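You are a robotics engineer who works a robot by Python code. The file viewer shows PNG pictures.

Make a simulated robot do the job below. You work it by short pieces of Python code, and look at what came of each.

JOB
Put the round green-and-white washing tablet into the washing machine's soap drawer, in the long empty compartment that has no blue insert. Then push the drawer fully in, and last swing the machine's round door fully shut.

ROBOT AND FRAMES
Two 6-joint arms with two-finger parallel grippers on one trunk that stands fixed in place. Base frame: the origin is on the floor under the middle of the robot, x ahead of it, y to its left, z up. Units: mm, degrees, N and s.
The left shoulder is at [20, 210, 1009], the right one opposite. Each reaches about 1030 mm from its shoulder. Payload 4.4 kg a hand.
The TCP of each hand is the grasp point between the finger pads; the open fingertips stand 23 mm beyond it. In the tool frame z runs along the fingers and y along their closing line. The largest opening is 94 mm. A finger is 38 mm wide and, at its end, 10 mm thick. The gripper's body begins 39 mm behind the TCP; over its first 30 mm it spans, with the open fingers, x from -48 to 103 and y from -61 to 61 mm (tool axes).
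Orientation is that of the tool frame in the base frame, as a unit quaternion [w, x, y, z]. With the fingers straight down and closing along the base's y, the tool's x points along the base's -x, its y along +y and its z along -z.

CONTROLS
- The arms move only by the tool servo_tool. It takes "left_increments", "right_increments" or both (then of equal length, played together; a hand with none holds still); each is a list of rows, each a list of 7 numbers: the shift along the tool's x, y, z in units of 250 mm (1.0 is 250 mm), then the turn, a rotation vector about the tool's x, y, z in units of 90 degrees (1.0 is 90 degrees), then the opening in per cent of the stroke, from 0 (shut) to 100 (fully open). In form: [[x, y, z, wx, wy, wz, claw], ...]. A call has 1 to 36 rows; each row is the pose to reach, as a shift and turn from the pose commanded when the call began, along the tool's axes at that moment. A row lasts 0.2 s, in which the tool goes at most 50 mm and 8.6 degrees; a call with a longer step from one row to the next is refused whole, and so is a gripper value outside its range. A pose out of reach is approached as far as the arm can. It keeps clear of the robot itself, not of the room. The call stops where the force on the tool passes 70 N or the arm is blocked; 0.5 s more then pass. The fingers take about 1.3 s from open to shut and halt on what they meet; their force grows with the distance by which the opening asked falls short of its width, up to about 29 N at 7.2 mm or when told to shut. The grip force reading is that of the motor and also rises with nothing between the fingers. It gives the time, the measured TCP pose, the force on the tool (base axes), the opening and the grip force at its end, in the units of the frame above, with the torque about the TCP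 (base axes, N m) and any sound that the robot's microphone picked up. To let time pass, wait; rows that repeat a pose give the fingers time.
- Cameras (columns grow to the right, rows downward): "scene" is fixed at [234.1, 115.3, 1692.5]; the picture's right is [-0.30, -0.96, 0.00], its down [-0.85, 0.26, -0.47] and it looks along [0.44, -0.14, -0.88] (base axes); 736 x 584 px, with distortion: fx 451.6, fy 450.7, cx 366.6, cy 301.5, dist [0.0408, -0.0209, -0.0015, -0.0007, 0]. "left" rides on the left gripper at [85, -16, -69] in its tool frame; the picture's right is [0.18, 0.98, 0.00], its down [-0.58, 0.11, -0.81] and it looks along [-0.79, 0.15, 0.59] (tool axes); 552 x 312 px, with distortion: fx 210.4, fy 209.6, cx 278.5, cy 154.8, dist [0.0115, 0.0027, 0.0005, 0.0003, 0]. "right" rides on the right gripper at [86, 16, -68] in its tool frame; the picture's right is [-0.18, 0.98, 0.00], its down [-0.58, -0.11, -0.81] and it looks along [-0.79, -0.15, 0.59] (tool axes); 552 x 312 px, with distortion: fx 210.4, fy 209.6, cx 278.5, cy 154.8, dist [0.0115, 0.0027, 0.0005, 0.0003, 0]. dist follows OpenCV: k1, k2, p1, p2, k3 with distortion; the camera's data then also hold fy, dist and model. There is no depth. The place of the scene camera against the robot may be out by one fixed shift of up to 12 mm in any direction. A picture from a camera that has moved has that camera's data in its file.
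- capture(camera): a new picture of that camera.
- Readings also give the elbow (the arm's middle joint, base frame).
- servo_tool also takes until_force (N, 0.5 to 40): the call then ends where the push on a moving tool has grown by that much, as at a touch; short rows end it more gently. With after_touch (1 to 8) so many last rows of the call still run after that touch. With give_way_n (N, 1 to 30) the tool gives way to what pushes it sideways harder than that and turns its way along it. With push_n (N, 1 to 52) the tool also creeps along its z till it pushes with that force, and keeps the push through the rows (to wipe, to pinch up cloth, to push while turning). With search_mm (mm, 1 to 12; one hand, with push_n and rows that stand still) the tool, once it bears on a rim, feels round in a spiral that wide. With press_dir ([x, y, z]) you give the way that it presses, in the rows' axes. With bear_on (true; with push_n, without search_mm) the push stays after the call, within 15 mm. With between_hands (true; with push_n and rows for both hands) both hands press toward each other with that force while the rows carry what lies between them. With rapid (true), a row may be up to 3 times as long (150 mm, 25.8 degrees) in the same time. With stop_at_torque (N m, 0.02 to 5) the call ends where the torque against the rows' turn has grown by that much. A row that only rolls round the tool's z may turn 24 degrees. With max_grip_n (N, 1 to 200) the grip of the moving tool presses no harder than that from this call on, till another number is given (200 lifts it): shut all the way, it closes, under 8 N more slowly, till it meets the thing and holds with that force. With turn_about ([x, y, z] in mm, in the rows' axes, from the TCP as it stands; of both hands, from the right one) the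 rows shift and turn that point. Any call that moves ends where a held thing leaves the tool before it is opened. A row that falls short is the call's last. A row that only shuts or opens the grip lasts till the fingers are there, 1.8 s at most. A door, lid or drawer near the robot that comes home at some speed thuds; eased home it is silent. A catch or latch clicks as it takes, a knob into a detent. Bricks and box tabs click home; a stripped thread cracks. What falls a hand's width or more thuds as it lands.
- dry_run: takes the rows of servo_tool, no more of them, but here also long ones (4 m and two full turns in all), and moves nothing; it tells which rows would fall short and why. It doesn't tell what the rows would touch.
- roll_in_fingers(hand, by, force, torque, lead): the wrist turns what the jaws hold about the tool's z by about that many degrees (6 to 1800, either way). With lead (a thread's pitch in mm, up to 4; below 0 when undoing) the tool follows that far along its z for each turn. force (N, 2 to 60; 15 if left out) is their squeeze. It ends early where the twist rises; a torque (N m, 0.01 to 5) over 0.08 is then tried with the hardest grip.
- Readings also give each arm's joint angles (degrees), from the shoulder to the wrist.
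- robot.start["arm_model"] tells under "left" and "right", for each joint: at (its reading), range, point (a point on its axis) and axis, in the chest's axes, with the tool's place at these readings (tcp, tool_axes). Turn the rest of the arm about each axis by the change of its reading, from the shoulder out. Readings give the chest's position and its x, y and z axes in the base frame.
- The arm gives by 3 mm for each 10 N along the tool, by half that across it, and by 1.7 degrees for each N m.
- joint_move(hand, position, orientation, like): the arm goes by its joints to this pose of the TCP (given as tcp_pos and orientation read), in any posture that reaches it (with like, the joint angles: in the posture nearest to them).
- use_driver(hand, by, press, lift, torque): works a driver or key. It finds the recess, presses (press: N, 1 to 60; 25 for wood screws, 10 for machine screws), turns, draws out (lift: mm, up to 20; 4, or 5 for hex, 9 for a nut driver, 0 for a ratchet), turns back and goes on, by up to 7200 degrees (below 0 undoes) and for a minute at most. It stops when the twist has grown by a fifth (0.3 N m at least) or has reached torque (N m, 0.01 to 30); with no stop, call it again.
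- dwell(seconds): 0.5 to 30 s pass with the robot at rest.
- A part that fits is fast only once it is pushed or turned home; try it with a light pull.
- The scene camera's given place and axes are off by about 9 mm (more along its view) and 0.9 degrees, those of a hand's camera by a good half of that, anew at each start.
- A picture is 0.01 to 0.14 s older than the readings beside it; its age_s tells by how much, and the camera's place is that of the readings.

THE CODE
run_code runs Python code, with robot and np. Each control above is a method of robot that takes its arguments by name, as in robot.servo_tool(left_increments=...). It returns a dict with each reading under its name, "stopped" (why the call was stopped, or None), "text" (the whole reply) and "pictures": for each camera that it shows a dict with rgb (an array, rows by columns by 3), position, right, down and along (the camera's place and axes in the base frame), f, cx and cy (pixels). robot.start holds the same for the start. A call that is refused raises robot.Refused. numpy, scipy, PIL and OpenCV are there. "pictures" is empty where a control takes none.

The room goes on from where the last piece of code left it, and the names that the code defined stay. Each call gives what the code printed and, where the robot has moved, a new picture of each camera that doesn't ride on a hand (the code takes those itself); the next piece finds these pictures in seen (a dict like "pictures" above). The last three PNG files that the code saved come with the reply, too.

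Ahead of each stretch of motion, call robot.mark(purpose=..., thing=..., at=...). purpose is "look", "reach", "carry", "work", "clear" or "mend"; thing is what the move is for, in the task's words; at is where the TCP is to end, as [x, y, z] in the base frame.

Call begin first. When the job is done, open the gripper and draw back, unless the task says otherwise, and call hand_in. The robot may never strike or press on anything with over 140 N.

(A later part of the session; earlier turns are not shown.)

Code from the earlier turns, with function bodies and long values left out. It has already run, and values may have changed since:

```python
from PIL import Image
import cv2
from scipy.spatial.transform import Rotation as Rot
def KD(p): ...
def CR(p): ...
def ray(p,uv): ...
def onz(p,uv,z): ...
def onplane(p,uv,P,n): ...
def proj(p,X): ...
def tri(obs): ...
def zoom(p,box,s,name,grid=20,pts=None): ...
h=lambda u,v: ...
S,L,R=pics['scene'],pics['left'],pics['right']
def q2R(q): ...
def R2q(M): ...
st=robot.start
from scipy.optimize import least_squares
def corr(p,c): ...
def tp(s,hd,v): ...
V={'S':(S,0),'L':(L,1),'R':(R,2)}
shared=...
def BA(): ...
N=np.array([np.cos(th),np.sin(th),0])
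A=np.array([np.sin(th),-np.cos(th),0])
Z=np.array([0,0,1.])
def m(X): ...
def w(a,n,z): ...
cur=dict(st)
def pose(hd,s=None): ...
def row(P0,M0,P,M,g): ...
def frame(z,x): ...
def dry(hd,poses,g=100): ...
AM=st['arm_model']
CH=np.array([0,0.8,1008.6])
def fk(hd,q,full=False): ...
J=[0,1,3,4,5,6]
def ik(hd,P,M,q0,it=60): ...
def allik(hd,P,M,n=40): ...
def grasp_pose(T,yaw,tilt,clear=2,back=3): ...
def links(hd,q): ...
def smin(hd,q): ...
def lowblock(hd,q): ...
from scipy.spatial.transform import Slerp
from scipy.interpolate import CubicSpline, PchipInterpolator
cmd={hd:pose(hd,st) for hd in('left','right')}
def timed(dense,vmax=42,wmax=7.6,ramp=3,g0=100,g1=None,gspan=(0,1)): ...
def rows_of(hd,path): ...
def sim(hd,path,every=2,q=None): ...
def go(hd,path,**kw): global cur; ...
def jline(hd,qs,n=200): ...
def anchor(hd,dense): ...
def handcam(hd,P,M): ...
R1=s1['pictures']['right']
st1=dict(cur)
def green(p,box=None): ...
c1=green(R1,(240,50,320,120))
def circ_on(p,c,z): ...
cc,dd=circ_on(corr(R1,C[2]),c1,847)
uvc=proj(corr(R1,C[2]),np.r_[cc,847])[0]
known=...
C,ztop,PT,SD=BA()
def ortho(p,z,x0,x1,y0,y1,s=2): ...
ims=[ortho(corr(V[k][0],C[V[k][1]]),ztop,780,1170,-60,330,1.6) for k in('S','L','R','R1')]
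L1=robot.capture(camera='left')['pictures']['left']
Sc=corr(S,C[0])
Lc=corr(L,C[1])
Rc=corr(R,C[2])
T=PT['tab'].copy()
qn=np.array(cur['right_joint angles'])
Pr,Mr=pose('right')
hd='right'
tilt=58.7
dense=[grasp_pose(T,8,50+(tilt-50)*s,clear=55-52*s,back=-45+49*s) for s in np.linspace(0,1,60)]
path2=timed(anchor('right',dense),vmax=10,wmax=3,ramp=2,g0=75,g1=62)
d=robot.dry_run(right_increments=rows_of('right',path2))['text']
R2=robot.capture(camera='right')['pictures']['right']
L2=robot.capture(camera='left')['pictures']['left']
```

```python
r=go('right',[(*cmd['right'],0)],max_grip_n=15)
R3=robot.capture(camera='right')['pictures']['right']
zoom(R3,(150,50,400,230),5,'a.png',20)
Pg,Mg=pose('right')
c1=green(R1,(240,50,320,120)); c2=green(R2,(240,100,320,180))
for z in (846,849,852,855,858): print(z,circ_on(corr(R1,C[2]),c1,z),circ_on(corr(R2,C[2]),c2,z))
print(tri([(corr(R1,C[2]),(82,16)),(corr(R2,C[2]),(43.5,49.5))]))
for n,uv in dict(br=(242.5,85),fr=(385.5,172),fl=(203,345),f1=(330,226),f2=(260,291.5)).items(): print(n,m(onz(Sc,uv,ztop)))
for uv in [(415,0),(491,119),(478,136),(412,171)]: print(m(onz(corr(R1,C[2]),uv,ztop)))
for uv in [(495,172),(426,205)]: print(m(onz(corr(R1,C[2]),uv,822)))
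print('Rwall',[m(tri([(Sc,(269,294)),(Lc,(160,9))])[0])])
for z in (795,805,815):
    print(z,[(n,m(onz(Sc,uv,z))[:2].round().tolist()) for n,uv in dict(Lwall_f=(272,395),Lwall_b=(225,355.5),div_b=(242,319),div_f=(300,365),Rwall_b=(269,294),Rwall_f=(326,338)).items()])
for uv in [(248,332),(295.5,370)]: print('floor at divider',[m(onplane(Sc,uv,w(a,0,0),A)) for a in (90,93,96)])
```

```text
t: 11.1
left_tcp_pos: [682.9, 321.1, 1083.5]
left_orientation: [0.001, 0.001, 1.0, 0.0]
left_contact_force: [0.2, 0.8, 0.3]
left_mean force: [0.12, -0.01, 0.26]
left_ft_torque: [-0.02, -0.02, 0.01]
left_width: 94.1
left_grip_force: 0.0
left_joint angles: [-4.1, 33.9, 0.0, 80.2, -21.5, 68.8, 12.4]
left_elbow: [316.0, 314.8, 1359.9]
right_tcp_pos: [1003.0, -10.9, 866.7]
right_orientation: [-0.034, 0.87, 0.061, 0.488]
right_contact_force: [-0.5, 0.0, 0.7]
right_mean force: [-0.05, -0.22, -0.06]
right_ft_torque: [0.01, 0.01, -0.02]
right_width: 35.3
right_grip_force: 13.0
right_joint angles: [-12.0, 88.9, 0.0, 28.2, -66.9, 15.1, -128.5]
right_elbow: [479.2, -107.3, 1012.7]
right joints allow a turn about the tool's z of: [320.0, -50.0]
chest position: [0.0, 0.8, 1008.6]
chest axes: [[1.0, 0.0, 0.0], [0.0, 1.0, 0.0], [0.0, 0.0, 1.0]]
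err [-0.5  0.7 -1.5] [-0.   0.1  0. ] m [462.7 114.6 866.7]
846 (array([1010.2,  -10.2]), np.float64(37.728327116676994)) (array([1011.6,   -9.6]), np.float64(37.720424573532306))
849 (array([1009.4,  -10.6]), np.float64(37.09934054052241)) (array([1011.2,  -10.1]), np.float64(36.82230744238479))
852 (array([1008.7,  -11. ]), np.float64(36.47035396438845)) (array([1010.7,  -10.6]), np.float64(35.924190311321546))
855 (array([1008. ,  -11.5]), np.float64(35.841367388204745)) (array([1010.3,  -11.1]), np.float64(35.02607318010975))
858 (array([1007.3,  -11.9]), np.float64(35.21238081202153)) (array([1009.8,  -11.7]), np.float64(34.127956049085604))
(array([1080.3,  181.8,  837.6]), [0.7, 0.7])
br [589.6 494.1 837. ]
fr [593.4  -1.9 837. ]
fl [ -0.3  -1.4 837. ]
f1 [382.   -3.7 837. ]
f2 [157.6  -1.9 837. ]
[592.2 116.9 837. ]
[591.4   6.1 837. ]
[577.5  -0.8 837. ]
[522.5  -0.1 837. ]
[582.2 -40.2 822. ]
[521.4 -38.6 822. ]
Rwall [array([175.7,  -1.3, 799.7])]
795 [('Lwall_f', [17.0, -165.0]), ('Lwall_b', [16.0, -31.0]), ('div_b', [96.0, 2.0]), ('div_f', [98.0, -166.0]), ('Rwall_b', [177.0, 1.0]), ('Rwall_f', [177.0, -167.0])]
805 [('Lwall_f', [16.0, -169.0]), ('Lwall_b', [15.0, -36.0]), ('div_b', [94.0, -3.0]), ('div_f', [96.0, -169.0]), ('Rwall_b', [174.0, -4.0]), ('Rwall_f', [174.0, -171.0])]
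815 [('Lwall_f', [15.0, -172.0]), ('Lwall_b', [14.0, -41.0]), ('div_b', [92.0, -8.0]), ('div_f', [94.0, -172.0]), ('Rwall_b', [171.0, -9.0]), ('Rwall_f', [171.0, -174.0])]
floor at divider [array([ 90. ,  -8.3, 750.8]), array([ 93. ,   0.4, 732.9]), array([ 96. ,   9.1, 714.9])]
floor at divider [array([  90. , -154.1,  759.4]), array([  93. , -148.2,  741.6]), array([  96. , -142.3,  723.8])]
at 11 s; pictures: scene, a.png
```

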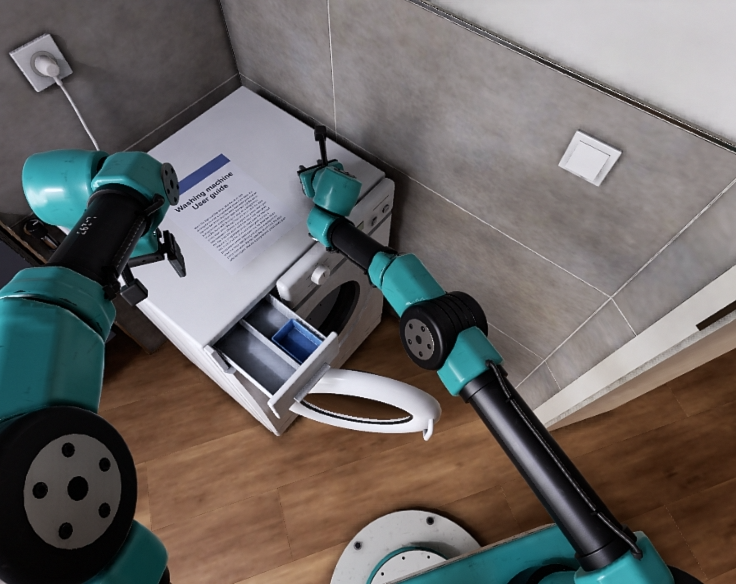

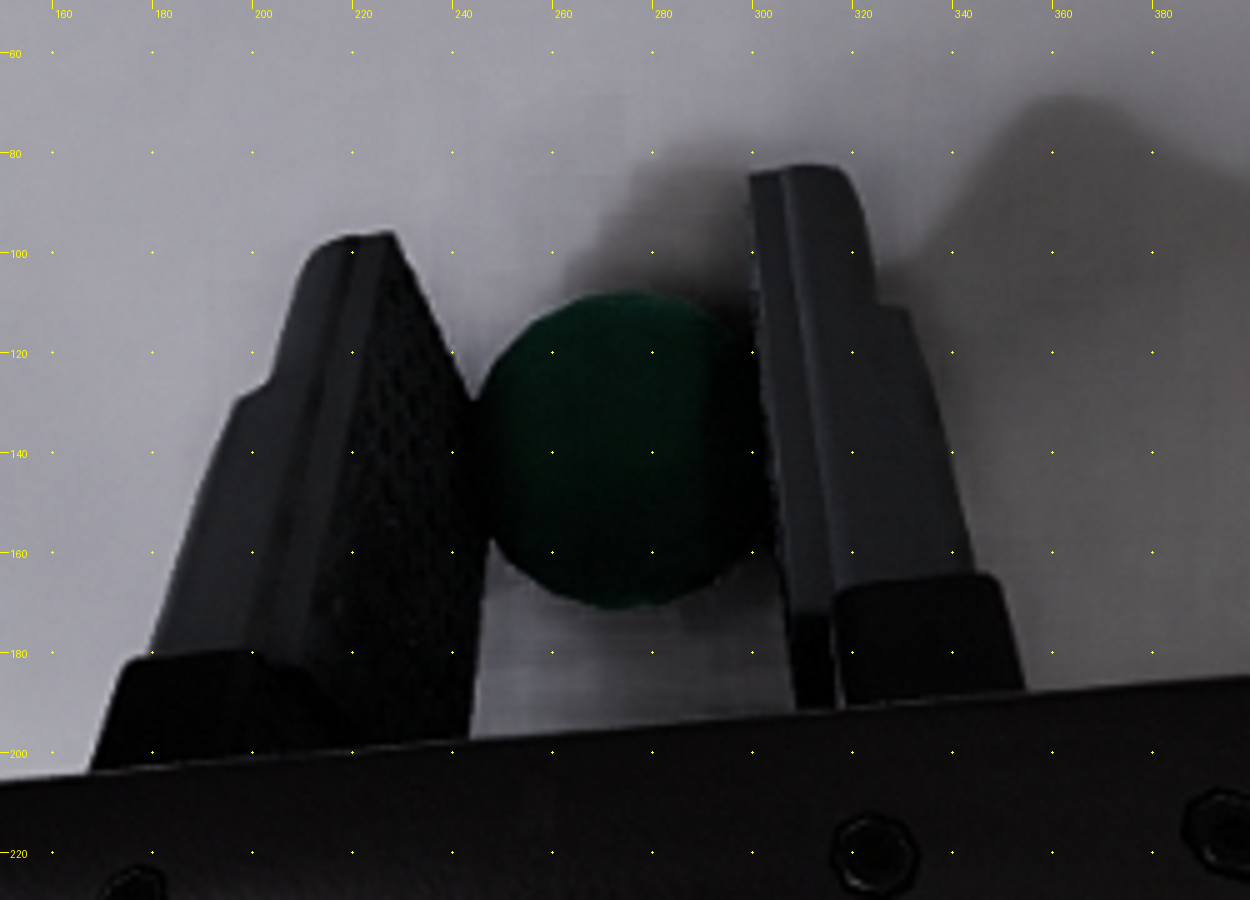

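```python
def spheres(hd,q):
    P,M=fk(hd,q); l=links(hd,q); out=[]
    sh=np.array(AM[hd]['point'][1])+CH
    for s in np.linspace(0,1,8): out.append((sh+(l['elbow']-sh)*s,45,'upper'))
    out.append((l['elbow'],75,'elbow'))
    for s in np.linspace(0,1,7): out.append((l['fore0']+(l['fore1']-l['fore0'])*s,42,'fore'))
    out.append((l['fore1'],52,'f1'))
    for z in(-195,-177,-140,-110): out.append((P+M@[0,0,z],46,'wrist'))
    for y in(-25,25):
        for z in(-85,-60): out.append((P+M@[0,y,z],38,'body'))
    out.append((P+M@[-30,0,-80],32,'block'))
    out.append((P+M@[88,16 if hd=='right' else -16,-72],24,'cam')); out.append((P+M@[60,0,-95],15,'cam'))
    for y in((-52,52) if hd=='left' else (-20,20)):
        for z in(-20,8): out.append((P+M@[0,y,z],22,'finger'))
    return out
SL=spheres('left',st['left_joint angles'])
def selfd(q): return min((round(float(np.linalg.norm(a-b)-ra-rb)),na,nb) for a,ra,na in spheres('right',q) for b,rb,nb in SL)
def placeM(t,lean): return frame(A*np.sin(np.radians(t))+N*np.sin(np.radians(lean))-Z*np.cos(np.radians(t)),A)
for t in (0,10,20):
  for lean in (0,6):
    for z in (880,795):
        q,e=ik('right',w(62,-102,z),placeM(t,lean),[-50,50,0,90,-20,60,-130],200); print(t,lean,z,q[J],round(e,1),selfd(q))
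print('tablet in tool',Mg.T@(np.array([1010,-10.3,845])-Pg))
```

```text
0 0 880 [-40.1  63.4  81.8 -20.1  49.7 -68.8] 0.0 (41, 'wrist', 'finger')
0 0 795 [-38.1  69.9  82.7 -23.5  42.6 -66.4] 0.0 (71, 'wrist', 'finger')
0 6 880 [-40.1  61.4  87.2 -24.7  41.1 -64.7] 0.0 (61, 'wrist', 'finger')
0 6 795 [-37.9  68.   88.4 -30.1  33.8 -60.3] 0.0 (88, 'wrist', 'finger')
10 0 880 [-41.9  64.2  83.8 -31.9  52.1 -58.8] 0.0 (43, 'wrist', 'finger')
10 0 795 [-39.8  70.6  84.8 -36.7  45.5 -54.4] 0.0 (74, 'wrist', 'finger')
10 6 880 [-41.7  62.2  89.4 -38.3  44.2 -52.1] 0.0 (57, 'wrist', 'cam')
10 6 795 [-39.3  68.8  90.6 -45.6  37.7 -45.3] 0.0 (91, 'wrist', 'finger')
20 0 880 [-43.4  65.4  85.1 -42.1  56.4 -50.3] 0.0 (40, 'wrist', 'cam')
20 0 795 [-41.3  72.   85.7 -47.3  50.6 -44.8] 0.0 (88, 'wrist', 'finger')
20 6 880 [-43.1  63.4  90.6 -49.3  49.5 -42. ] 0.0 (53, 'wrist', 'cam')
20 6 795 [-40.7  70.1  91.4 -56.6  44.2 -34.6] 0.0 (103, 'wrist', 'finger')
tablet in tool [-14.9   0.4  17.3]
at 11 s; pictures: none, as the robot has not moved
```

```python
from scipy.spatial.transform import RotationSpline
def spline(keys,ts=None,n=300):
    Ps=np.array([k[0] for k in keys]); Rs=Rot.from_matrix(np.array([k[1] for k in keys]))
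    if ts is None: ts=np.r_[0,np.cumsum(np.hypot(np.linalg.norm(np.diff(Ps,axis=0),axis=1),3*np.degrees((Rs[:-1].inv()*Rs[1:]).magnitude())))]
    f=CubicSpline(ts,Ps,bc_type='natural'); g=RotationSpline(ts,Rs)
    return [(f(t),g(t).as_matrix()) for t in np.linspace(ts[0],ts[-1],n)]
def ori(yaw,tilt):
    u=np.array([np.cos(np.radians(yaw)),np.sin(np.radians(yaw)),0]);t=np.radians(tilt)
    return frame(u*np.sin(t)-Z*np.cos(t),u*np.cos(t)+Z*np.sin(t))
Mpl=placeM(20,2)
keys=[cmd['right'],(cmd['right'][0]+[-36,-3,42],ori(5,49)),(w(260,-45,935),ori(-22,30)),(w(115,-98,905),placeM(21,6)),(w(60,-102,866),Mpl)]
path3=timed(spline(keys),vmax=[22,36,36,36,24],wmax=6.5,ramp=3,g0=0)
q=np.array(cur['right_joint angles'])
for i,(P,M,g) in enumerate(path3):
    q,e=ik('right',P,M,q,100); print(i,q[J].round(),round(e,1),round(smin('right',q)),m(P).round(),lowblock('right',q).round(),selfd(q))
print(robot.dry_run(right_increments=rows_of('right',path3))['text'])
```

```text
0 [ -12.   86.   33.  -73.   15. -122.] 0.0 7 [462. 111. 873.] [353. -33. 863.] (264, 'fore', 'finger')
1 [ -12.   83.   38.  -73.   16. -121.] 0.0 11 [459. 104. 883.] [349. -38. 879.] (255, 'f1', 'finger')
2 [ -13.   80.   43.  -68.   20. -124.] 0.0 16 [452.  93. 899.] [336. -43. 907.] (236, 'f1', 'finger')
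3 [ -15.   75.   48.  -63.   24. -126.] 0.0 23 [441.  77. 916.] [318. -50. 940.] (213, 'f1', 'finger')
4 [ -17.   71.   54.  -62.   28. -124.] 0.0 31 [422.  58. 930.] [297. -61. 964.] (191, 'f1', 'finger')
5 [ -18.   68.   61.  -63.   32. -119.] 0.0 38 [398.  38. 938.] [272. -75. 981.] (169, 'f1', 'finger')
6 [ -20.   65.   67.  -64.   35. -113.] 0.0 44 [370.  19. 941.] [245. -90. 990.] (148, 'f1', 'finger')
7 [ -22.   63.   73.  -65.   38. -105.] 0.0 49 [341.   0. 941.] [ 216. -105.  994.] (129, 'f1', 'finger')
8 [-24.  61.  78. -66.  41. -98.] 0.0 54 [312. -17. 939.] [ 186. -119.  996.] (114, 'f1', 'finger')
9 [-27.  60.  82. -66.  43. -90.] 0.0 58 [282. -34. 937.] [ 156. -133.  998.] (102, 'f1', 'finger')
10 [-29.  59.  85. -65.  45. -82.] 0.0 62 [255. -48. 935.] [ 129. -144. 1000.] (94, 'f1', 'finger')
11 [-30.  59.  87. -63.  46. -75.] 0.0 65 [233. -59. 933.] [ 106. -152. 1002.] (83, 'wrist', 'finger')
12 [-32.  58.  88. -61.  48. -68.] 0.0 67 [212. -68. 932.] [  85. -159. 1004.] (75, 'wrist', 'finger')
13 [-34.  58.  89. -59.  49. -62.] 0.0 69 [192. -77. 930.] [  65. -165. 1006.] (68, 'wrist', 'finger')
14 [-36.  58.  90. -56.  49. -55.] 0.0 70 [170. -85. 926.] [  44. -171. 1007.] (63, 'wrist', 'finger')
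15 [-38.  59.  91. -53.  50. -49.] 0.0 72 [143. -93. 918.] [  18. -175. 1003.] (58, 'wrist', 'finger')
16 [-39.  61.  90. -51.  51. -46.] 0.0 74 [116. -98. 906.] [  -8. -177.  995.] (55, 'wrist', 'cam')
17 [-41.  62.  89. -48.  52. -46.] 0.0 75 [  93. -100.  891.] [ -31. -176.  984.] (50, 'wrist', 'cam')
18 [-42.  64.  88. -47.  52. -46.] 0.0 76 [  76. -101.  878.] [ -48. -174.  973.] (51, 'wrist', 'cam')
19 [-43.  65.  88. -46.  53. -47.] 0.0 77 [  65. -102.  870.] [ -59. -172.  966.] (54, 'wrist', 'cam')
20 [-43.  66.  87. -45.  53. -47.] 0.0 77 [  60. -102.  866.] [ -64. -172.  963.] (55, 'wrist', 'cam')
every row is in reach
at 11 s; pictures: scene
```

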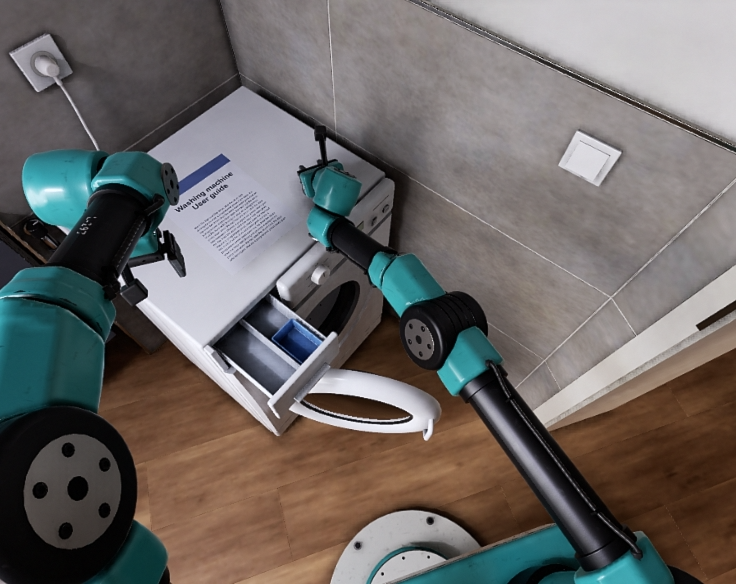

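```python
robot.mark(purpose='carry',thing='washing tablet into the long empty compartment of the soap drawer',at=w(60,-102,792).round().tolist())
r=go('right',path3)
R4=robot.capture(camera='right')['pictures']['right']; st4=dict(cur)
R4c=corr(R4,C[2])
zoom(R4,(0,0,552,312),3,'a.png',20,proj(R4c,np.array([w(a,n,800) for a in(16,96,176) for n in range(-170,1,17)])))
```

```text
t: 15.6
left_tcp_pos: [683.0, 321.1, 1083.5]
left_orientation: [0.001, 0.001, 1.0, 0.0]
left_contact_force: [-0.5, 0.5, 0.2]
left_ft_torque: [0.01, -0.01, 0.02]
left_width: 94.1
left_grip_force: 0.1
left_joint angles: [-4.1, 33.9, 0.0, 80.2, -21.5, 68.8, 12.4]
left_elbow: [316.0, 314.8, 1359.9]
right_tcp_pos: [599.0, 201.6, 865.4]
right_orientation: [0.066, 0.867, -0.466, 0.163]
right_contact_force: [0.1, -0.1, -0.8]
right_ft_torque: [-0.04, -0.01, 0.02]
right_width: 35.3
right_grip_force: 12.6
right_joint angles: [-43.2, 66.0, 0.0, 87.0, -45.2, 53.1, -46.5]
right_elbow: [342.3, 21.6, 1256.9]
right joints allow a turn about the tool's z of: [220.0, -120.0]
chest position: [0.0, 0.8, 1008.6]
chest axes: [[1.0, 0.0, 0.0], [0.0, 1.0, 0.0], [0.0, 0.0, 1.0]]
err [ 0.7 -0.2 -0.6] [-0.1 -0.1 -0.1] m [  60.6 -101.5  865.4]
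at 16 s; pictures: scene, a.png
```

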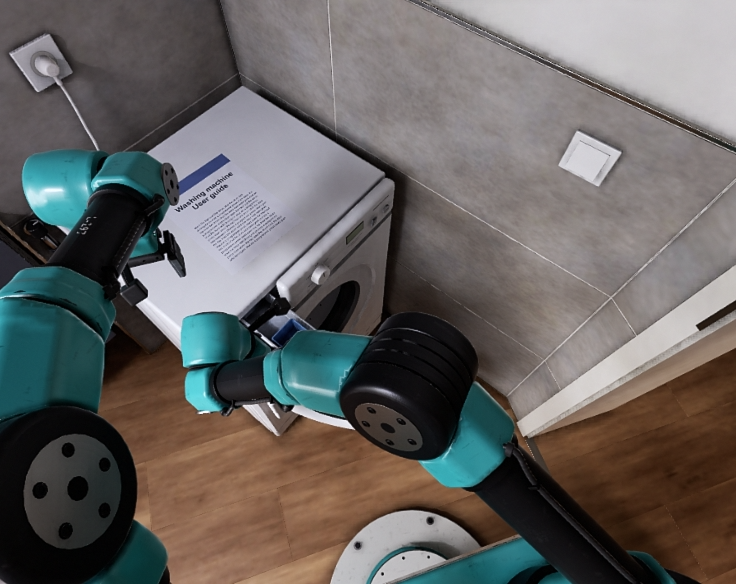

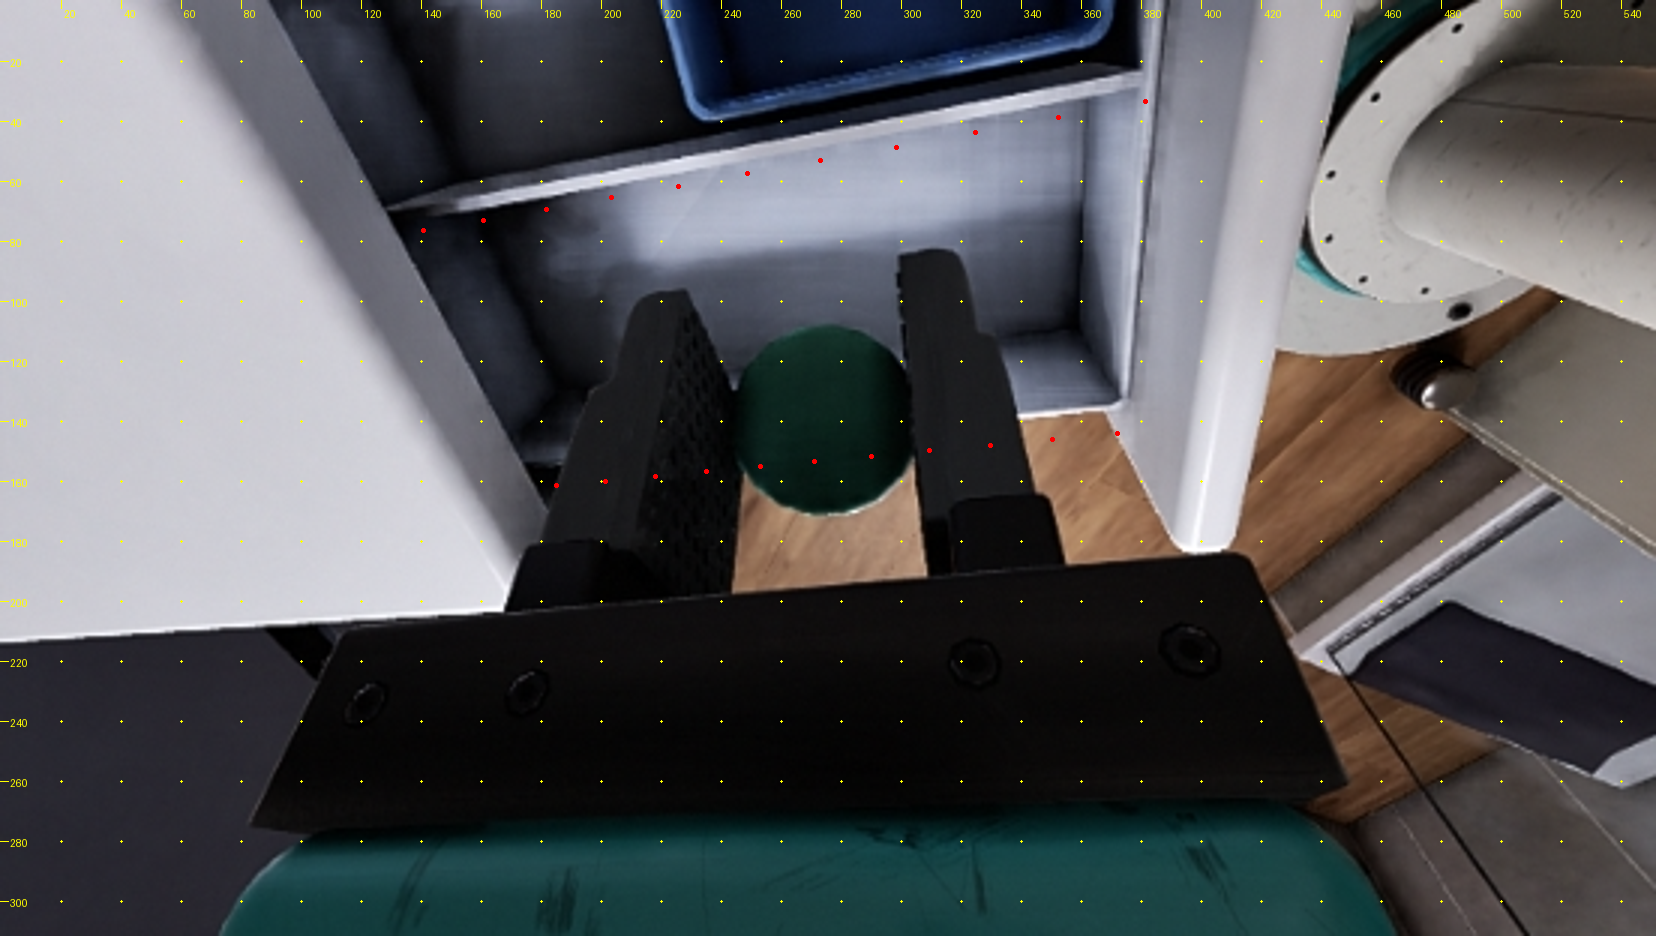

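```python
X,e=tri([(Sc,(271.3,338)),(R4c,(231,38.5))]);print('blue corner',m(X),e)
X,e=tri([(Sc,(268.5,402.5)),(R4c,(402,181))]);print('plate TL',m(X),e)
for z in (780,785,790,795,800):
    print(z,'Lwall',m(onz(Sc,(271,395),z))[:2],m(onz(R4c,(365,135.5),z))[:2],'div',m(onz(Sc,(300,365),z))[:2],m(onz(R4c,(378,27),z))[:2],m(onz(R4c,(160,68),z))[:2])
top=onz(R4c,(372,133),790); print('inner top corner',m(top))
o,d=ray(R4c,(359.5,109)); t=((top-o)[:2]@d[:2])/(d[:2]@d[:2]); print('floor corner',m(o+t*d))
for uv in [(420,0),(450,0),(392,170),(412,170)]: print(m(onz(R4c,uv,822)))
for uv in [(60,0),(170,190),(0,213),(160,204)]: print(m(onz(R4c,uv,837)))
print('cam',m(R4c['position']))
```

```text
blue corner [107.9 -68.  773.2] [0.2, 0.2]
plate TL [  -0.4 -183.   830.1] [1.4, 1.4]
780 Lwall [  16.6 -158.7] [  12.8 -169.4] div [ 100.5 -160.7] [  97.7 -173.5] [97.1 -4.4]
785 Lwall [  16.2 -160.4] [  15.8 -168.1] div [  99.5 -162.3] [  98.2 -172.1] [97.6 -7.8]
790 Lwall [  15.7 -162. ] [  18.7 -166.8] div [  98.6 -164. ] [  98.7 -170.7] [ 98.2 -11.3]
795 Lwall [  15.3 -163.7] [  21.7 -165.5] div [  97.7 -165.6] [  99.2 -169.2] [ 98.7 -14.7]
800 Lwall [  14.8 -165.4] [  24.6 -164.2] div [  96.8 -167.3] [  99.7 -167.8] [ 99.3 -18.1]
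inner top corner [  20.5 -172.3  790. ]
floor corner [  21.  -173.3  738.1]
[ 110.  -179.7  822. ]
[ 107.4 -192.9  822. ]
[   5.  -179.3  822. ]
[   3.6 -193.3  822. ]
[139.3  -9.4 837. ]
[ 13.5  -4.1 837. ]
[  0.  188.2 837. ]
[ -1.7  13.2 837. ]
cam [ 115.9 -123.9  954.7]
at 16 s; pictures: none, as the robot has not moved
```

```python
def line(a,b,n=60):
    sl=Slerp([0,1],Rot.from_matrix(np.array([a[1],b[1]])))
    return [(a[0]+(b[0]-a[0])*s,sl(s).as_matrix()) for s in np.linspace(0,1,n)]
path4=timed(line(cmd['right'],(w(62,-102,775),Mpl)),vmax=10,ramp=1,g0=0)
d=robot.dry_run(right_increments=rows_of('right',path4))['text']; print(d); assert 'every row' in d
robot.mark(purpose='carry',thing='washing tablet into the long empty compartment of the soap drawer',at=path4[-1][0].round().tolist())
r=go('right',path4,until_force=2.5)
R5=robot.capture(camera='right')['pictures']['right']; R5c=corr(R5,C[2])
zoom(R5,(0,0,552,312),3,'a.png',20)
```

```text
every row is in reach
t: 19.7
left_tcp_pos: [682.9, 321.0, 1083.5]
left_orientation: [0.001, 0.001, 1.0, 0.0]
left_contact_force: [0.4, -1.3, 0.7]
left_ft_torque: [-0.01, 0.03, 0.0]
left_width: 94.1
left_grip_force: 0.0
left_joint angles: [-4.1, 33.9, 0.0, 80.2, -21.5, 68.8, 12.4]
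left_elbow: [316.0, 314.8, 1359.9]
right_tcp_pos: [599.3, 200.0, 775.1]
right_orientation: [0.066, 0.868, -0.465, 0.162]
right_contact_force: [-0.7, 0.0, -0.1]
right_ft_torque: [-0.01, -0.01, 0.01]
right_width: 35.3
right_grip_force: 13.0
right_joint angles: [-40.7, 73.1, 0.0, 87.2, -51.5, 47.5, -40.3]
right_elbow: [367.2, 39.8, 1201.1]
right joints allow a turn about the tool's z of: [210.0, -130.0]
chest position: [0.0, 0.8, 1008.6]
chest axes: [[1.0, 0.0, 0.0], [0.0, 1.0, 0.0], [0.0, 0.0, 1.0]]
err [-0.1 -0.2  0.1] [-0.1  0.   0. ] m [  62.1 -102.2  775.1]
at 20 s; pictures: scene, a.png
```

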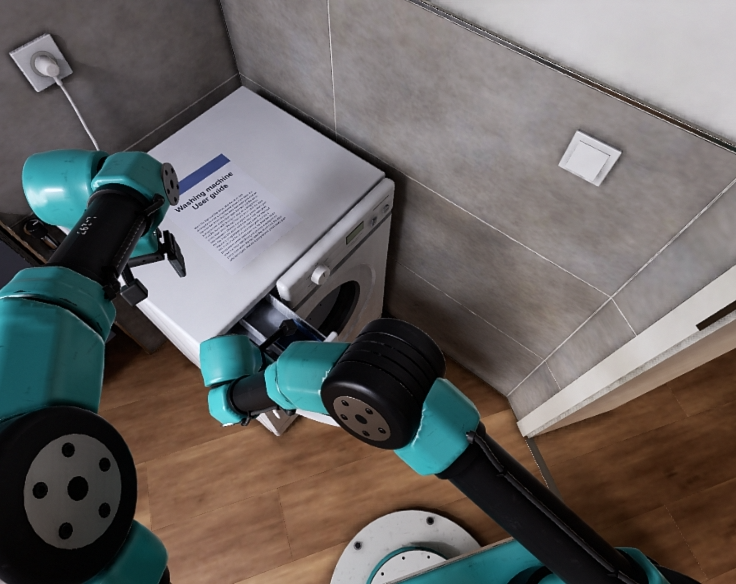

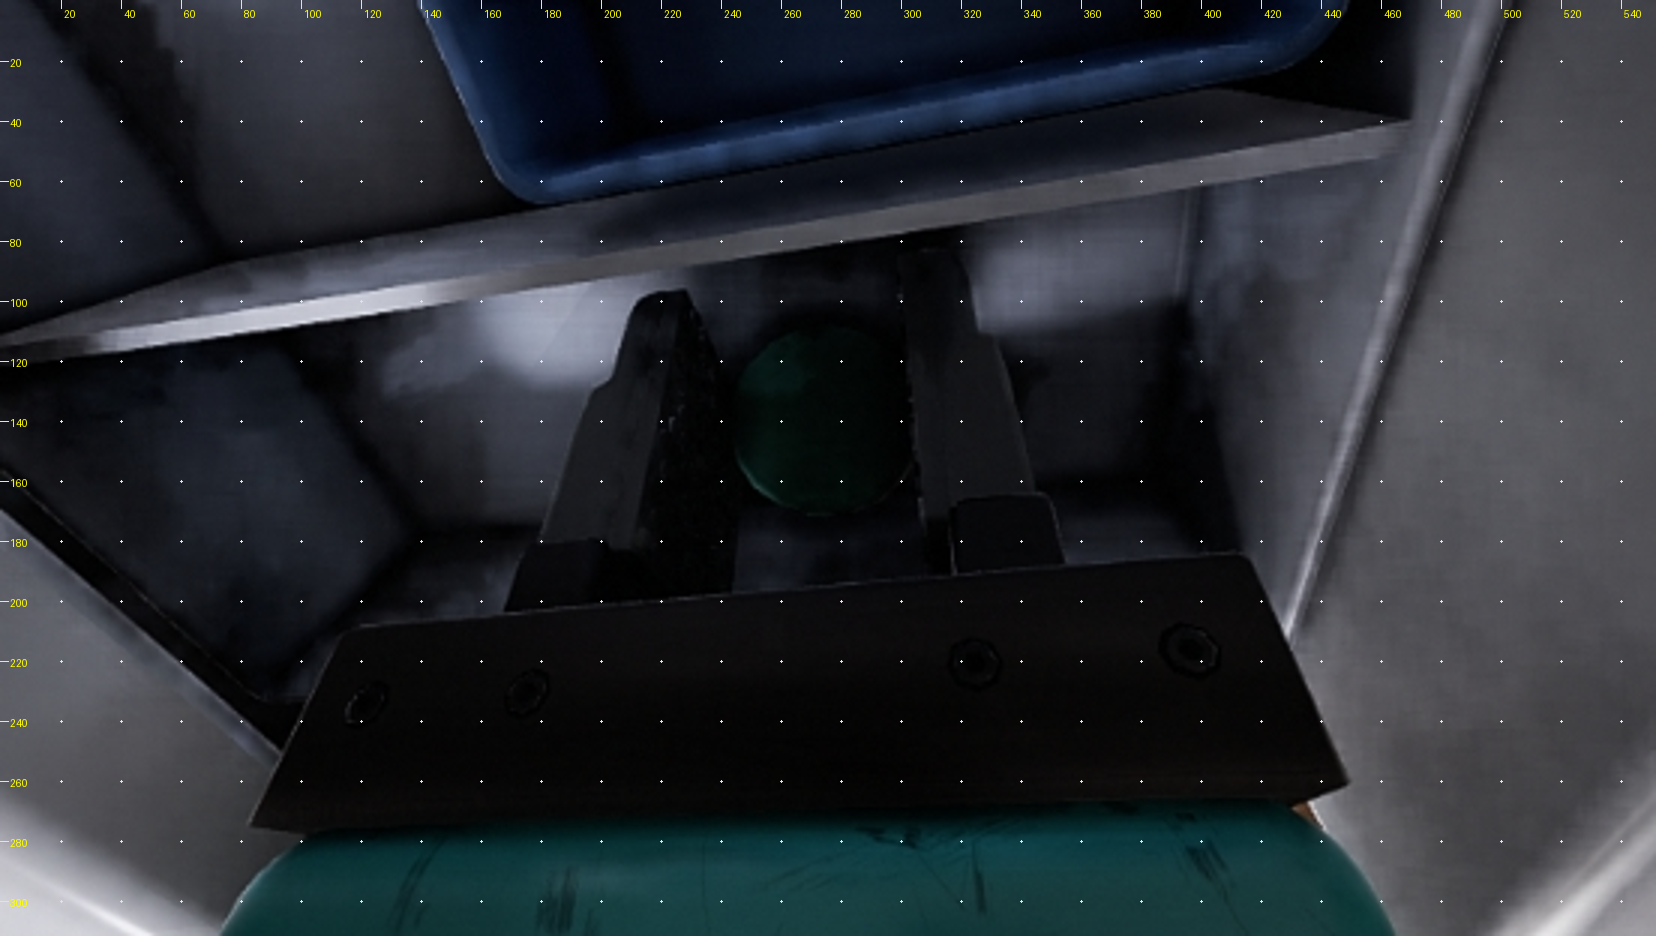

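```python
X,e=tri([(R4c,(359.5,109)),(R5c,(391,156))]);print('floor corner',m(X),e)
X,e=tri([(R4c,(187,131)),(R5c,(138,176))]);print('floor corner back',m(X),e)
X,e=tri([(R4c,(231,38.5)),(R5c,(173,64))]);print('blue',m(X),e)
P,M=pose('right'); low=Mg.T@(np.array([1010+18.3,-10.3+2.6,837])-Pg); print('tablet low edge',m(P+M@low))
# porthole on the machine's front
pts=[(340,272),(350,266),(362,263.5),(370,266),(374,273),(374.5,282),(371,295),(362,313),(350,331),(341,345),(325,284)]
for n0 in (-25,-32):
    Q=np.array([m(onplane(Sc,uv,w(0,n0,0),N)) for uv in pts]+[m(onplane(Rc,uv,w(0,n0,0),N)) for uv in [(346,35),(350,51),(360,57),(376,59),(400,56),(440,41),(480,18),(354,8)]])[:,[0,2]]
    s=np.linalg.lstsq(np.c_[2*Q,np.ones(len(Q))],(Q**2).sum(1),rcond=None)[0]; rr=np.sqrt(s[2]+s[:2]@s[:2]); print(n0,s[:2],rr,np.linalg.norm(Q-s[:2],axis=1)-rr)
b=dict(R5); b['rgb']=(255*(R5['rgb']/255.)**.5).astype(np.uint8); zoom(b,(0,0,552,312),3,'a.png',20)
```

```text
floor corner [  20.2 -175.6  734.4] [1.7, 1.7]
floor corner back [ 18.3  32.3 731.4] [1.6, 1.6]
blue [107.4 -67.  770.4] [0.2, 0.2]
tablet low edge [  63.5 -101.1  736. ]
-25 [285.6 423. ] 248.1669936573353 [  2.8   3.5  -0.8  -0.5   3.2   9.8  12.8   6.4  -6.2   4.6   1.9 -14.
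  -7.1  -5.1  -2.8   1.1   1.1  -2.2 -10.1]
-32 [285.7 441.4] 241.6446873447458 [ 4.9  4.5 -1.4 -2.5  0.2  6.2  9.1  3.3 -8.1  3.6  5.5 -7.6 -3.3 -3.
 -2.5 -0.3 -1.9 -6.1 -1.4]
at 20 s; pictures: a.png
```

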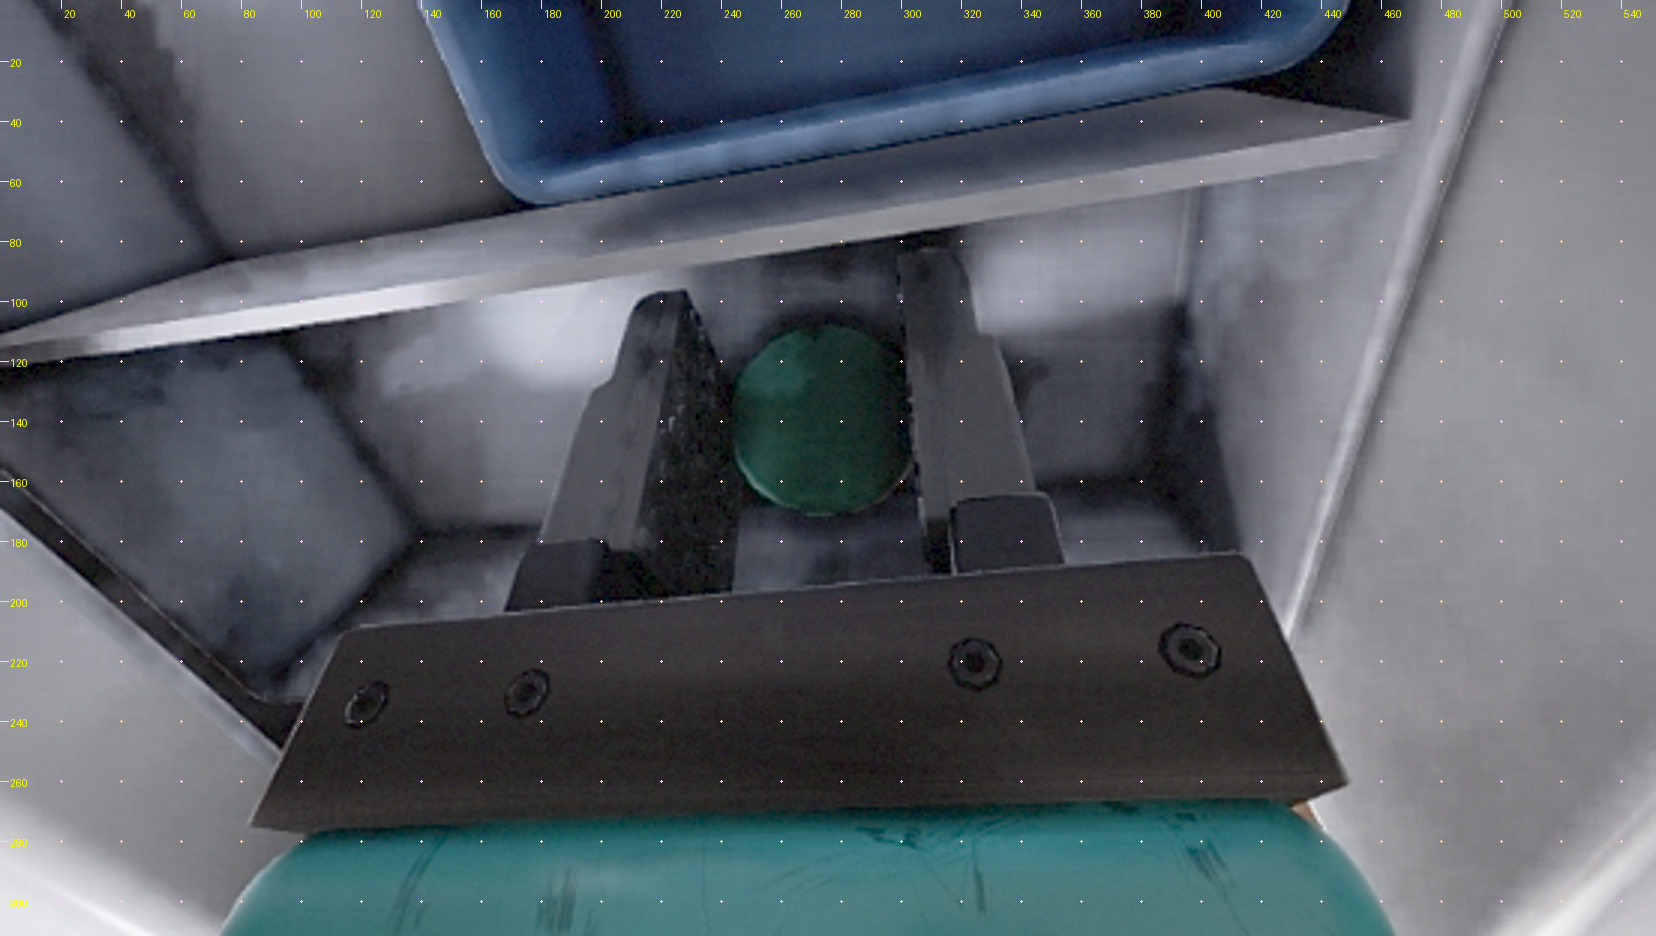

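```python
robot.mark(purpose='clear',thing='washing tablet',at=w(62,-110,875).round().tolist())
r=go('right',[(*cmd['right'],54)])
R6=robot.capture(camera='right')['pictures']['right']
def bright(p,g=.55):
    b=dict(p); b['rgb']=(255*(p['rgb']/255.)**g).astype(np.uint8); return b
zoom(bright(R6),(0,0,552,312),2,'a.png',0)
inS=[(305,319),(315,307),(325,297),(335,288),(345,281.5),(352,280),(357.5,282.5),(359.5,289),(358,298),(352,312),(345,324),(338.5,334)]
inR=[(374,0),(368,11),(364.6,23),(367,34),(374,40),(386,41.5),(400,40),(420,33),(440,22.5),(460,9.5),(472,0)]
def f(x):
    Q=np.array([m(onplane(Sc,uv,w(0,x[0],0),N)) for uv in inS]+[m(onplane(Rc,uv,w(0,x[0],0),N)) for uv in inR])[:,[0,2]]
    return np.linalg.norm(Q-x[1:3],axis=1)-x[3]
o=least_squares(f,[-35,296,450,170]); print('porthole n,a,z,r',o.x,o.fun)
zc=o.x[2]
inner=[(310,392.5),(330,392.7),(350,394.7),(370,398),(390,403.5),(405,410),(412.5,416.5),(405,422),(390,424.3),(370,424),(350,421.5),(330,416.5),(310,409),(300,402)]
outF=[(420,430.5),(400,432.5),(380,432),(360,430),(340,426.5),(320,421.5),(300,414),(289,409)]
outB=[(340,368),(360,371),(380,375),(400,380.5),(420,389),(435,399),(441,407)]
def dax(phi):
    p=np.radians(phi); return A*np.cos(p)-N*np.sin(p), A*np.sin(p)+N*np.cos(p)
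def f(x):
    e,nn=dax(x[2]); c=w(x[0],x[1],zc); r=[]
    for pts,off,rad in((inner,0,x[3]),(outF,8,x[4]),(outB,x[5],x[4])):
        r+=[np.linalg.norm(onplane(Sc,uv,c+off*nn,nn)-c-off*nn)-rad for uv in pts]
    return np.array(r)
o2=least_squares(f,[150,-260,55,170,235,50]); print('door a,n,phi,ri,ro,t',o2.x,o2.fun)
```

```text
t: 20.2
left_tcp_pos: [682.9, 321.1, 1083.5]
left_orientation: [0.001, 0.001, 1.0, 0.0]
left_contact_force: [-0.4, 0.1, -0.7]
left_mean force: [0.04, -0.23, 0.13]
left_ft_torque: [-0.01, -0.03, 0.03]
left_width: 94.1
left_grip_force: 0.2
left_joint angles: [-4.1, 33.9, 0.0, 80.2, -21.5, 68.8, 12.4]
left_elbow: [316.0, 314.8, 1359.9]
right_tcp_pos: [599.3, 200.0, 775.2]
right_orientation: [0.066, 0.868, -0.465, 0.162]
right_contact_force: [0.4, 1.2, -0.3]
right_mean force: [-0.27, 0.21, 0.28]
right_ft_torque: [0.0, -0.01, -0.02]
right_width: 50.6
right_grip_force: 0.1
right_joint angles: [-40.7, 73.1, 0.0, 87.2, -51.5, 47.5, -40.3]
right_elbow: [367.2, 39.8, 1201.1]
right joints allow a turn about the tool's z of: [210.0, -130.0]
chest position: [0.0, 0.8, 1008.6]
chest axes: [[1.0, 0.0, 0.0], [0.0, 1.0, 0.0], [0.0, 0.0, 1.0]]
err [-0.1 -0.2  0.2] [-0.1  0.   0. ] m [  62.1 -102.2  775.2]
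porthole n,a,z,r [-23.7 299.6 445.3 164.2] [ 1.3 -1.3 -3.5 -0.4  2.2  0.7 -0.3  0.3  0.5 -1.9 -2.6  1.9  3.4  0.8
 -1.7 -3.  -0.8 -0.   2.9  2.8  1.  -0.2 -1.9]
door a,n,phi,ri,ro,t [ 157.4 -250.3   60.4  152.2  268.6   23. ] [  2.1  -3.3  -2.3   4.1   8.9  12.2  13.7   0.6  -6.5  -6.4  -3.8  -8.3
  -7.2  -3.7 -18.2  -1.4  11.   19.9  21.   14.5  -6.7 -15.8   4.3   4.7
   5.7   4.8  -3.8 -15.6 -24.5]
at 20 s; pictures: scene, a.png
```

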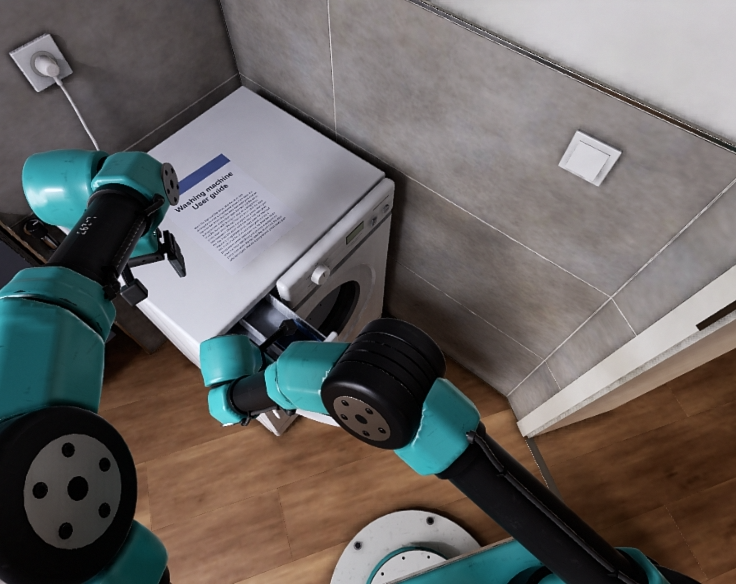

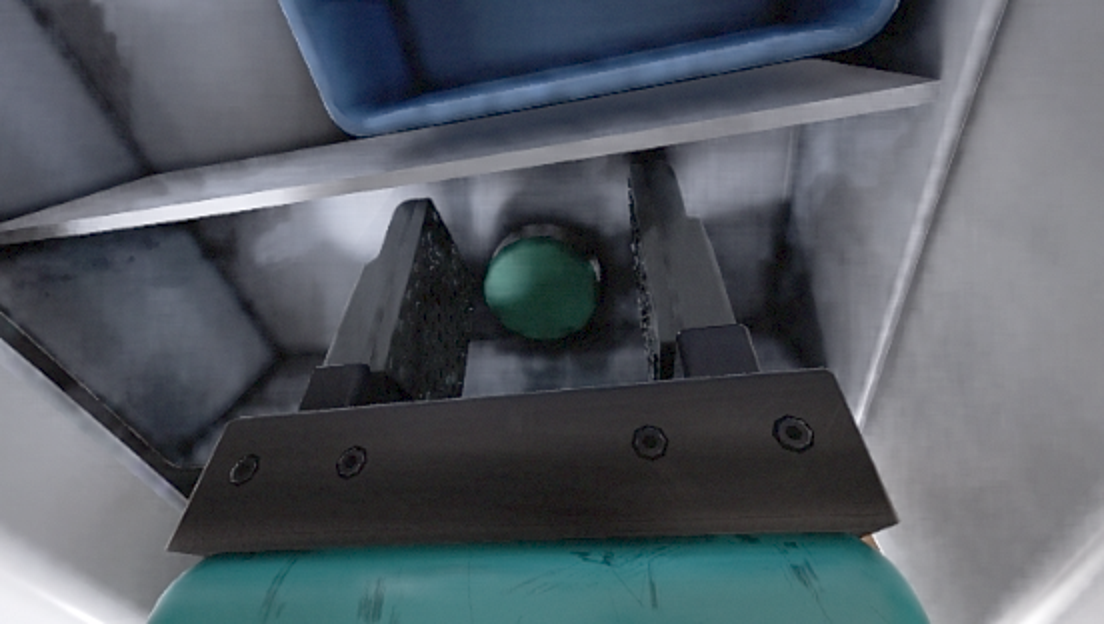

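```python
for uv in [(294,397.5),(325,362.5),(278.5,418),(271,405)]: print('plate',m(onplane(Sc,uv,w(0,-190,0),N)))
Mpu=placeM(14,20)
keys=[cmd['right'],(w(61,-104,825),placeM(20,3)),(w(66,-128,877),placeM(19,7)),(w(80,-190,885),placeM(16,14)),(w(90,-233,852),placeM(14,19)),(w(91,-232,816),Mpu)]
path5=timed(spline(keys),vmax=28,wmax=5,ramp=2,g0=54,g1=0,gspan=(.28,.85))
q=np.array(cur['right_joint angles'])
for i,(P,M,g) in enumerate(path5):
    q,e=ik('right',P,M,q,100); tips=m(np.array([P+M@[x,y,23] for x in(-19,19) for y in(-10-g*.47,10+g*.47)]))
    print(i,q[J].round(),m(P).round(),round(g),'tips n',tips[:,1].min().round(),tips[:,1].max().round(),'z',tips[:,2].min().round(),selfd(q))
    assert not(tips[:,1].min()<-165 and tips[:,1].max()>-203 and tips[:,2].min()<840)
print(ik('right',w(91,-52,816),Mpu,q))
d=robot.dry_run(right_increments=rows_of('right',path5))['text']; print(d); assert 'every row' in d
robot.mark(purpose='reach',thing='soap drawer front',at=path5[-1][0].round().tolist())
r=go('right',path5)
R7=robot.capture(camera='right')['pictures']['right']; R7c=corr(R7,C[2])
zoom(R7,(0,0,552,312),3,'a.png',20)
```

```text
plate [  45.5 -190.   751. ]
plate [ 143.5 -190.   753.7]
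plate [  -4.3 -190.   734.7]
plate [  -2.  -190.   833.4]
0 [-41.  72.  88. -51.  48. -41.] [  62. -102.  785.] 54 tips n -137.0 -65.0 z 756.0 (100, 'wrist', 'finger')
1 [-41.  70.  88. -50.  49. -42.] [  61. -102.  806.] 54 tips n -137.0 -65.0 z 776.0 (88, 'wrist', 'finger')
2 [-42.  68.  90. -49.  49. -42.] [  61. -105.  832.] 54 tips n -140.0 -68.0 z 801.0 (80, 'wrist', 'finger')
3 [-43.  64.  93. -50.  48. -41.] [  63. -113.  856.] 51 tips n -146.0 -77.0 z 825.0 (75, 'wrist', 'cam')
4 [-43.  61.  98. -53.  45. -37.] [  66. -128.  877.] 42 tips n -156.0 -95.0 z 845.0 (76, 'wrist', 'cam')
5 [-42.  57. 105. -58.  41. -31.] [  71. -151.  888.] 33 tips n -173.0 -121.0 z 856.0 (96, 'wrist', 'cam')
6 [-41.  53. 112. -66.  36. -23.] [  77. -176.  888.] 24 tips n -193.0 -149.0 z 857.0 (127, 'wrist', 'cam')
7 [-39.  51. 119. -77.  33. -12.] [  82. -200.  882.] 15 tips n -212.0 -177.0 z 851.0 (161, 'wrist', 'cam')
8 [-36.  50. 124. -91.  30.  -0.] [  87. -222.  869.] 6 tips n -229.0 -202.0 z 839.0 (194, 'wrist', 'cam')
Traceback (most recent call last):
  File "code24", line 10, in <module>
    assert not(tips[:,1].min()<-165 and tips[:,1].max()>-203 and tips[:,2].min()<840)
           ^^^^^^^^^^^^^^^^^^^^^^^^^^^^^^^^^^^^^^^^^^^^^^^^^^^^^^^^^^^^^^^^^^^^^^^^^^
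AssertionError
at 20 s; pictures: none, as the robot has not moved
```

```python
Mpu=placeM(16,17)
keys=[cmd['right'],(w(61,-104,825),placeM(20,3)),(w(66,-128,878),placeM(19,6)),(w(80,-192,889),placeM(17,12)),(w(90,-234,856),placeM(16,16)),(w(91,-232,818),Mpu)]
path5=timed(spline(keys),vmax=28,wmax=5,ramp=2,g0=54,g1=0,gspan=(.28,.85))
q=np.array(cur['right_joint angles'])
for i,(P,M,g) in enumerate(path5):
    q,e=ik('right',P,M,q,100); tips=m(np.array([P+M@[x,y,23] for x in(-19,19) for y in(-10-g*.47,10+g*.47)]))
    print(i,q[J].round(),m(P).round(),round(g),'tips n',tips[:,1].min().round(),tips[:,1].max().round(),'z',tips[:,2].min().round(),selfd(q))
    assert not(tips[:,1].min()<-165 and tips[:,1].max()>-203 and tips[:,2].min()<840)
q,e=ik('right',w(91,-50,818),Mpu,q); print(q,e,selfd(q))
d=robot.dry_run(right_increments=rows_of('right',path5))['text']; print(d); assert 'every row' in d
robot.mark(purpose='reach',thing='soap drawer front',at=path5[-1][0].round().tolist())
r=go('right',path5)
R7=robot.capture(camera='right')['pictures']['right']; R7c=corr(R7,C[2])
zoom(R7,(0,0,552,312),3,'a.png',20)
```

```text
0 [-41.  72.  88. -51.  48. -41.] [  62. -102.  786.] 54 tips n -137.0 -65.0 z 756.0 (99, 'wrist', 'finger')
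1 [-41.  70.  88. -50.  48. -41.] [  61. -102.  807.] 54 tips n -137.0 -65.0 z 777.0 (88, 'wrist', 'finger')
2 [-42.  68.  90. -49.  49. -42.] [  61. -105.  833.] 54 tips n -140.0 -68.0 z 802.0 (80, 'wrist', 'finger')
3 [-43.  64.  92. -49.  48. -41.] [  63. -113.  858.] 51 tips n -146.0 -77.0 z 827.0 (74, 'wrist', 'cam')
4 [-43.  61.  97. -51.  46. -39.] [  66. -129.  879.] 42 tips n -157.0 -96.0 z 848.0 (73, 'wrist', 'cam')
5 [-43.  57. 104. -55.  43. -34.] [  71. -151.  890.] 33 tips n -174.0 -122.0 z 859.0 (91, 'wrist', 'cam')
6 [-42.  53. 111. -62.  38. -26.] [  77. -177.  892.] 24 tips n -195.0 -151.0 z 861.0 (121, 'wrist', 'cam')
7 [-40.  51. 118. -72.  35. -17.] [  82. -202.  886.] 15 tips n -215.0 -179.0 z 855.0 (154, 'wrist', 'cam')
8 [-38.  50. 123. -84.  33.  -6.] [  87. -224.  872.] 6 tips n -232.0 -204.0 z 842.0 (186, 'wrist', 'cam')
9 [-35.  51. 126. -95.  32.   4.] [  91. -235.  849.] 0 tips n -240.0 -218.0 z 820.0 (211, 'wrist', 'cam')
10 [ -34.   54.  126. -101.   32.    9.] [  91. -234.  828.] 0 tips n -239.0 -217.0 z 799.0 (221, 'wrist', 'cam')
11 [ -33.   55.  126. -103.   32.   11.] [  91. -232.  818.] 0 tips n -237.0 -215.0 z 789.0 (225, 'wrist', 'cam')
[-36.8  69.    0.   88.3 -64.3  35.9 -31.1] 0.0045430616966166005 (68, 'wrist', 'finger')
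every row is in reach
t: 23.2
left_tcp_pos: [683.0, 321.0, 1083.6]
left_orientation: [0.001, 0.001, 1.0, 0.0]
left_contact_force: [0.1, 0.7, 0.2]
left_ft_torque: [-0.01, 0.02, 0.02]
left_width: 94.1
left_grip_force: 0.0
left_joint angles: [-4.1, 33.9, 0.0, 80.2, -21.5, 68.8, 12.4]
left_elbow: [316.0, 314.8, 1359.9]
right_tcp_pos: [507.3, 105.1, 817.6]
right_orientation: [-0.066, 0.856, -0.478, 0.186]
right_contact_force: [0.1, -0.3, 0.5]
right_ft_torque: [0.03, -0.02, 0.02]
right_width: 0.0
right_grip_force: 22.4
right_joint angles: [-33.4, 55.1, 0.0, 125.4, -102.7, 32.4, 10.5]
right_elbow: [361.4, -81.2, 1303.3]
right joints allow a turn about the tool's z of: [160.0, -180.0]
chest position: [0.0, 0.7, 1008.6]
chest axes: [[1.0, 0.0, 0.0], [0.0, 1.0, 0.0001], [0.0, -0.0001, 1.0]]
err [-0.5  1.7 -0.4] [-0.1 -0.1 -0.1] m [  89.3 -231.5  817.6]
at 23 s; pictures: scene, a.png
```

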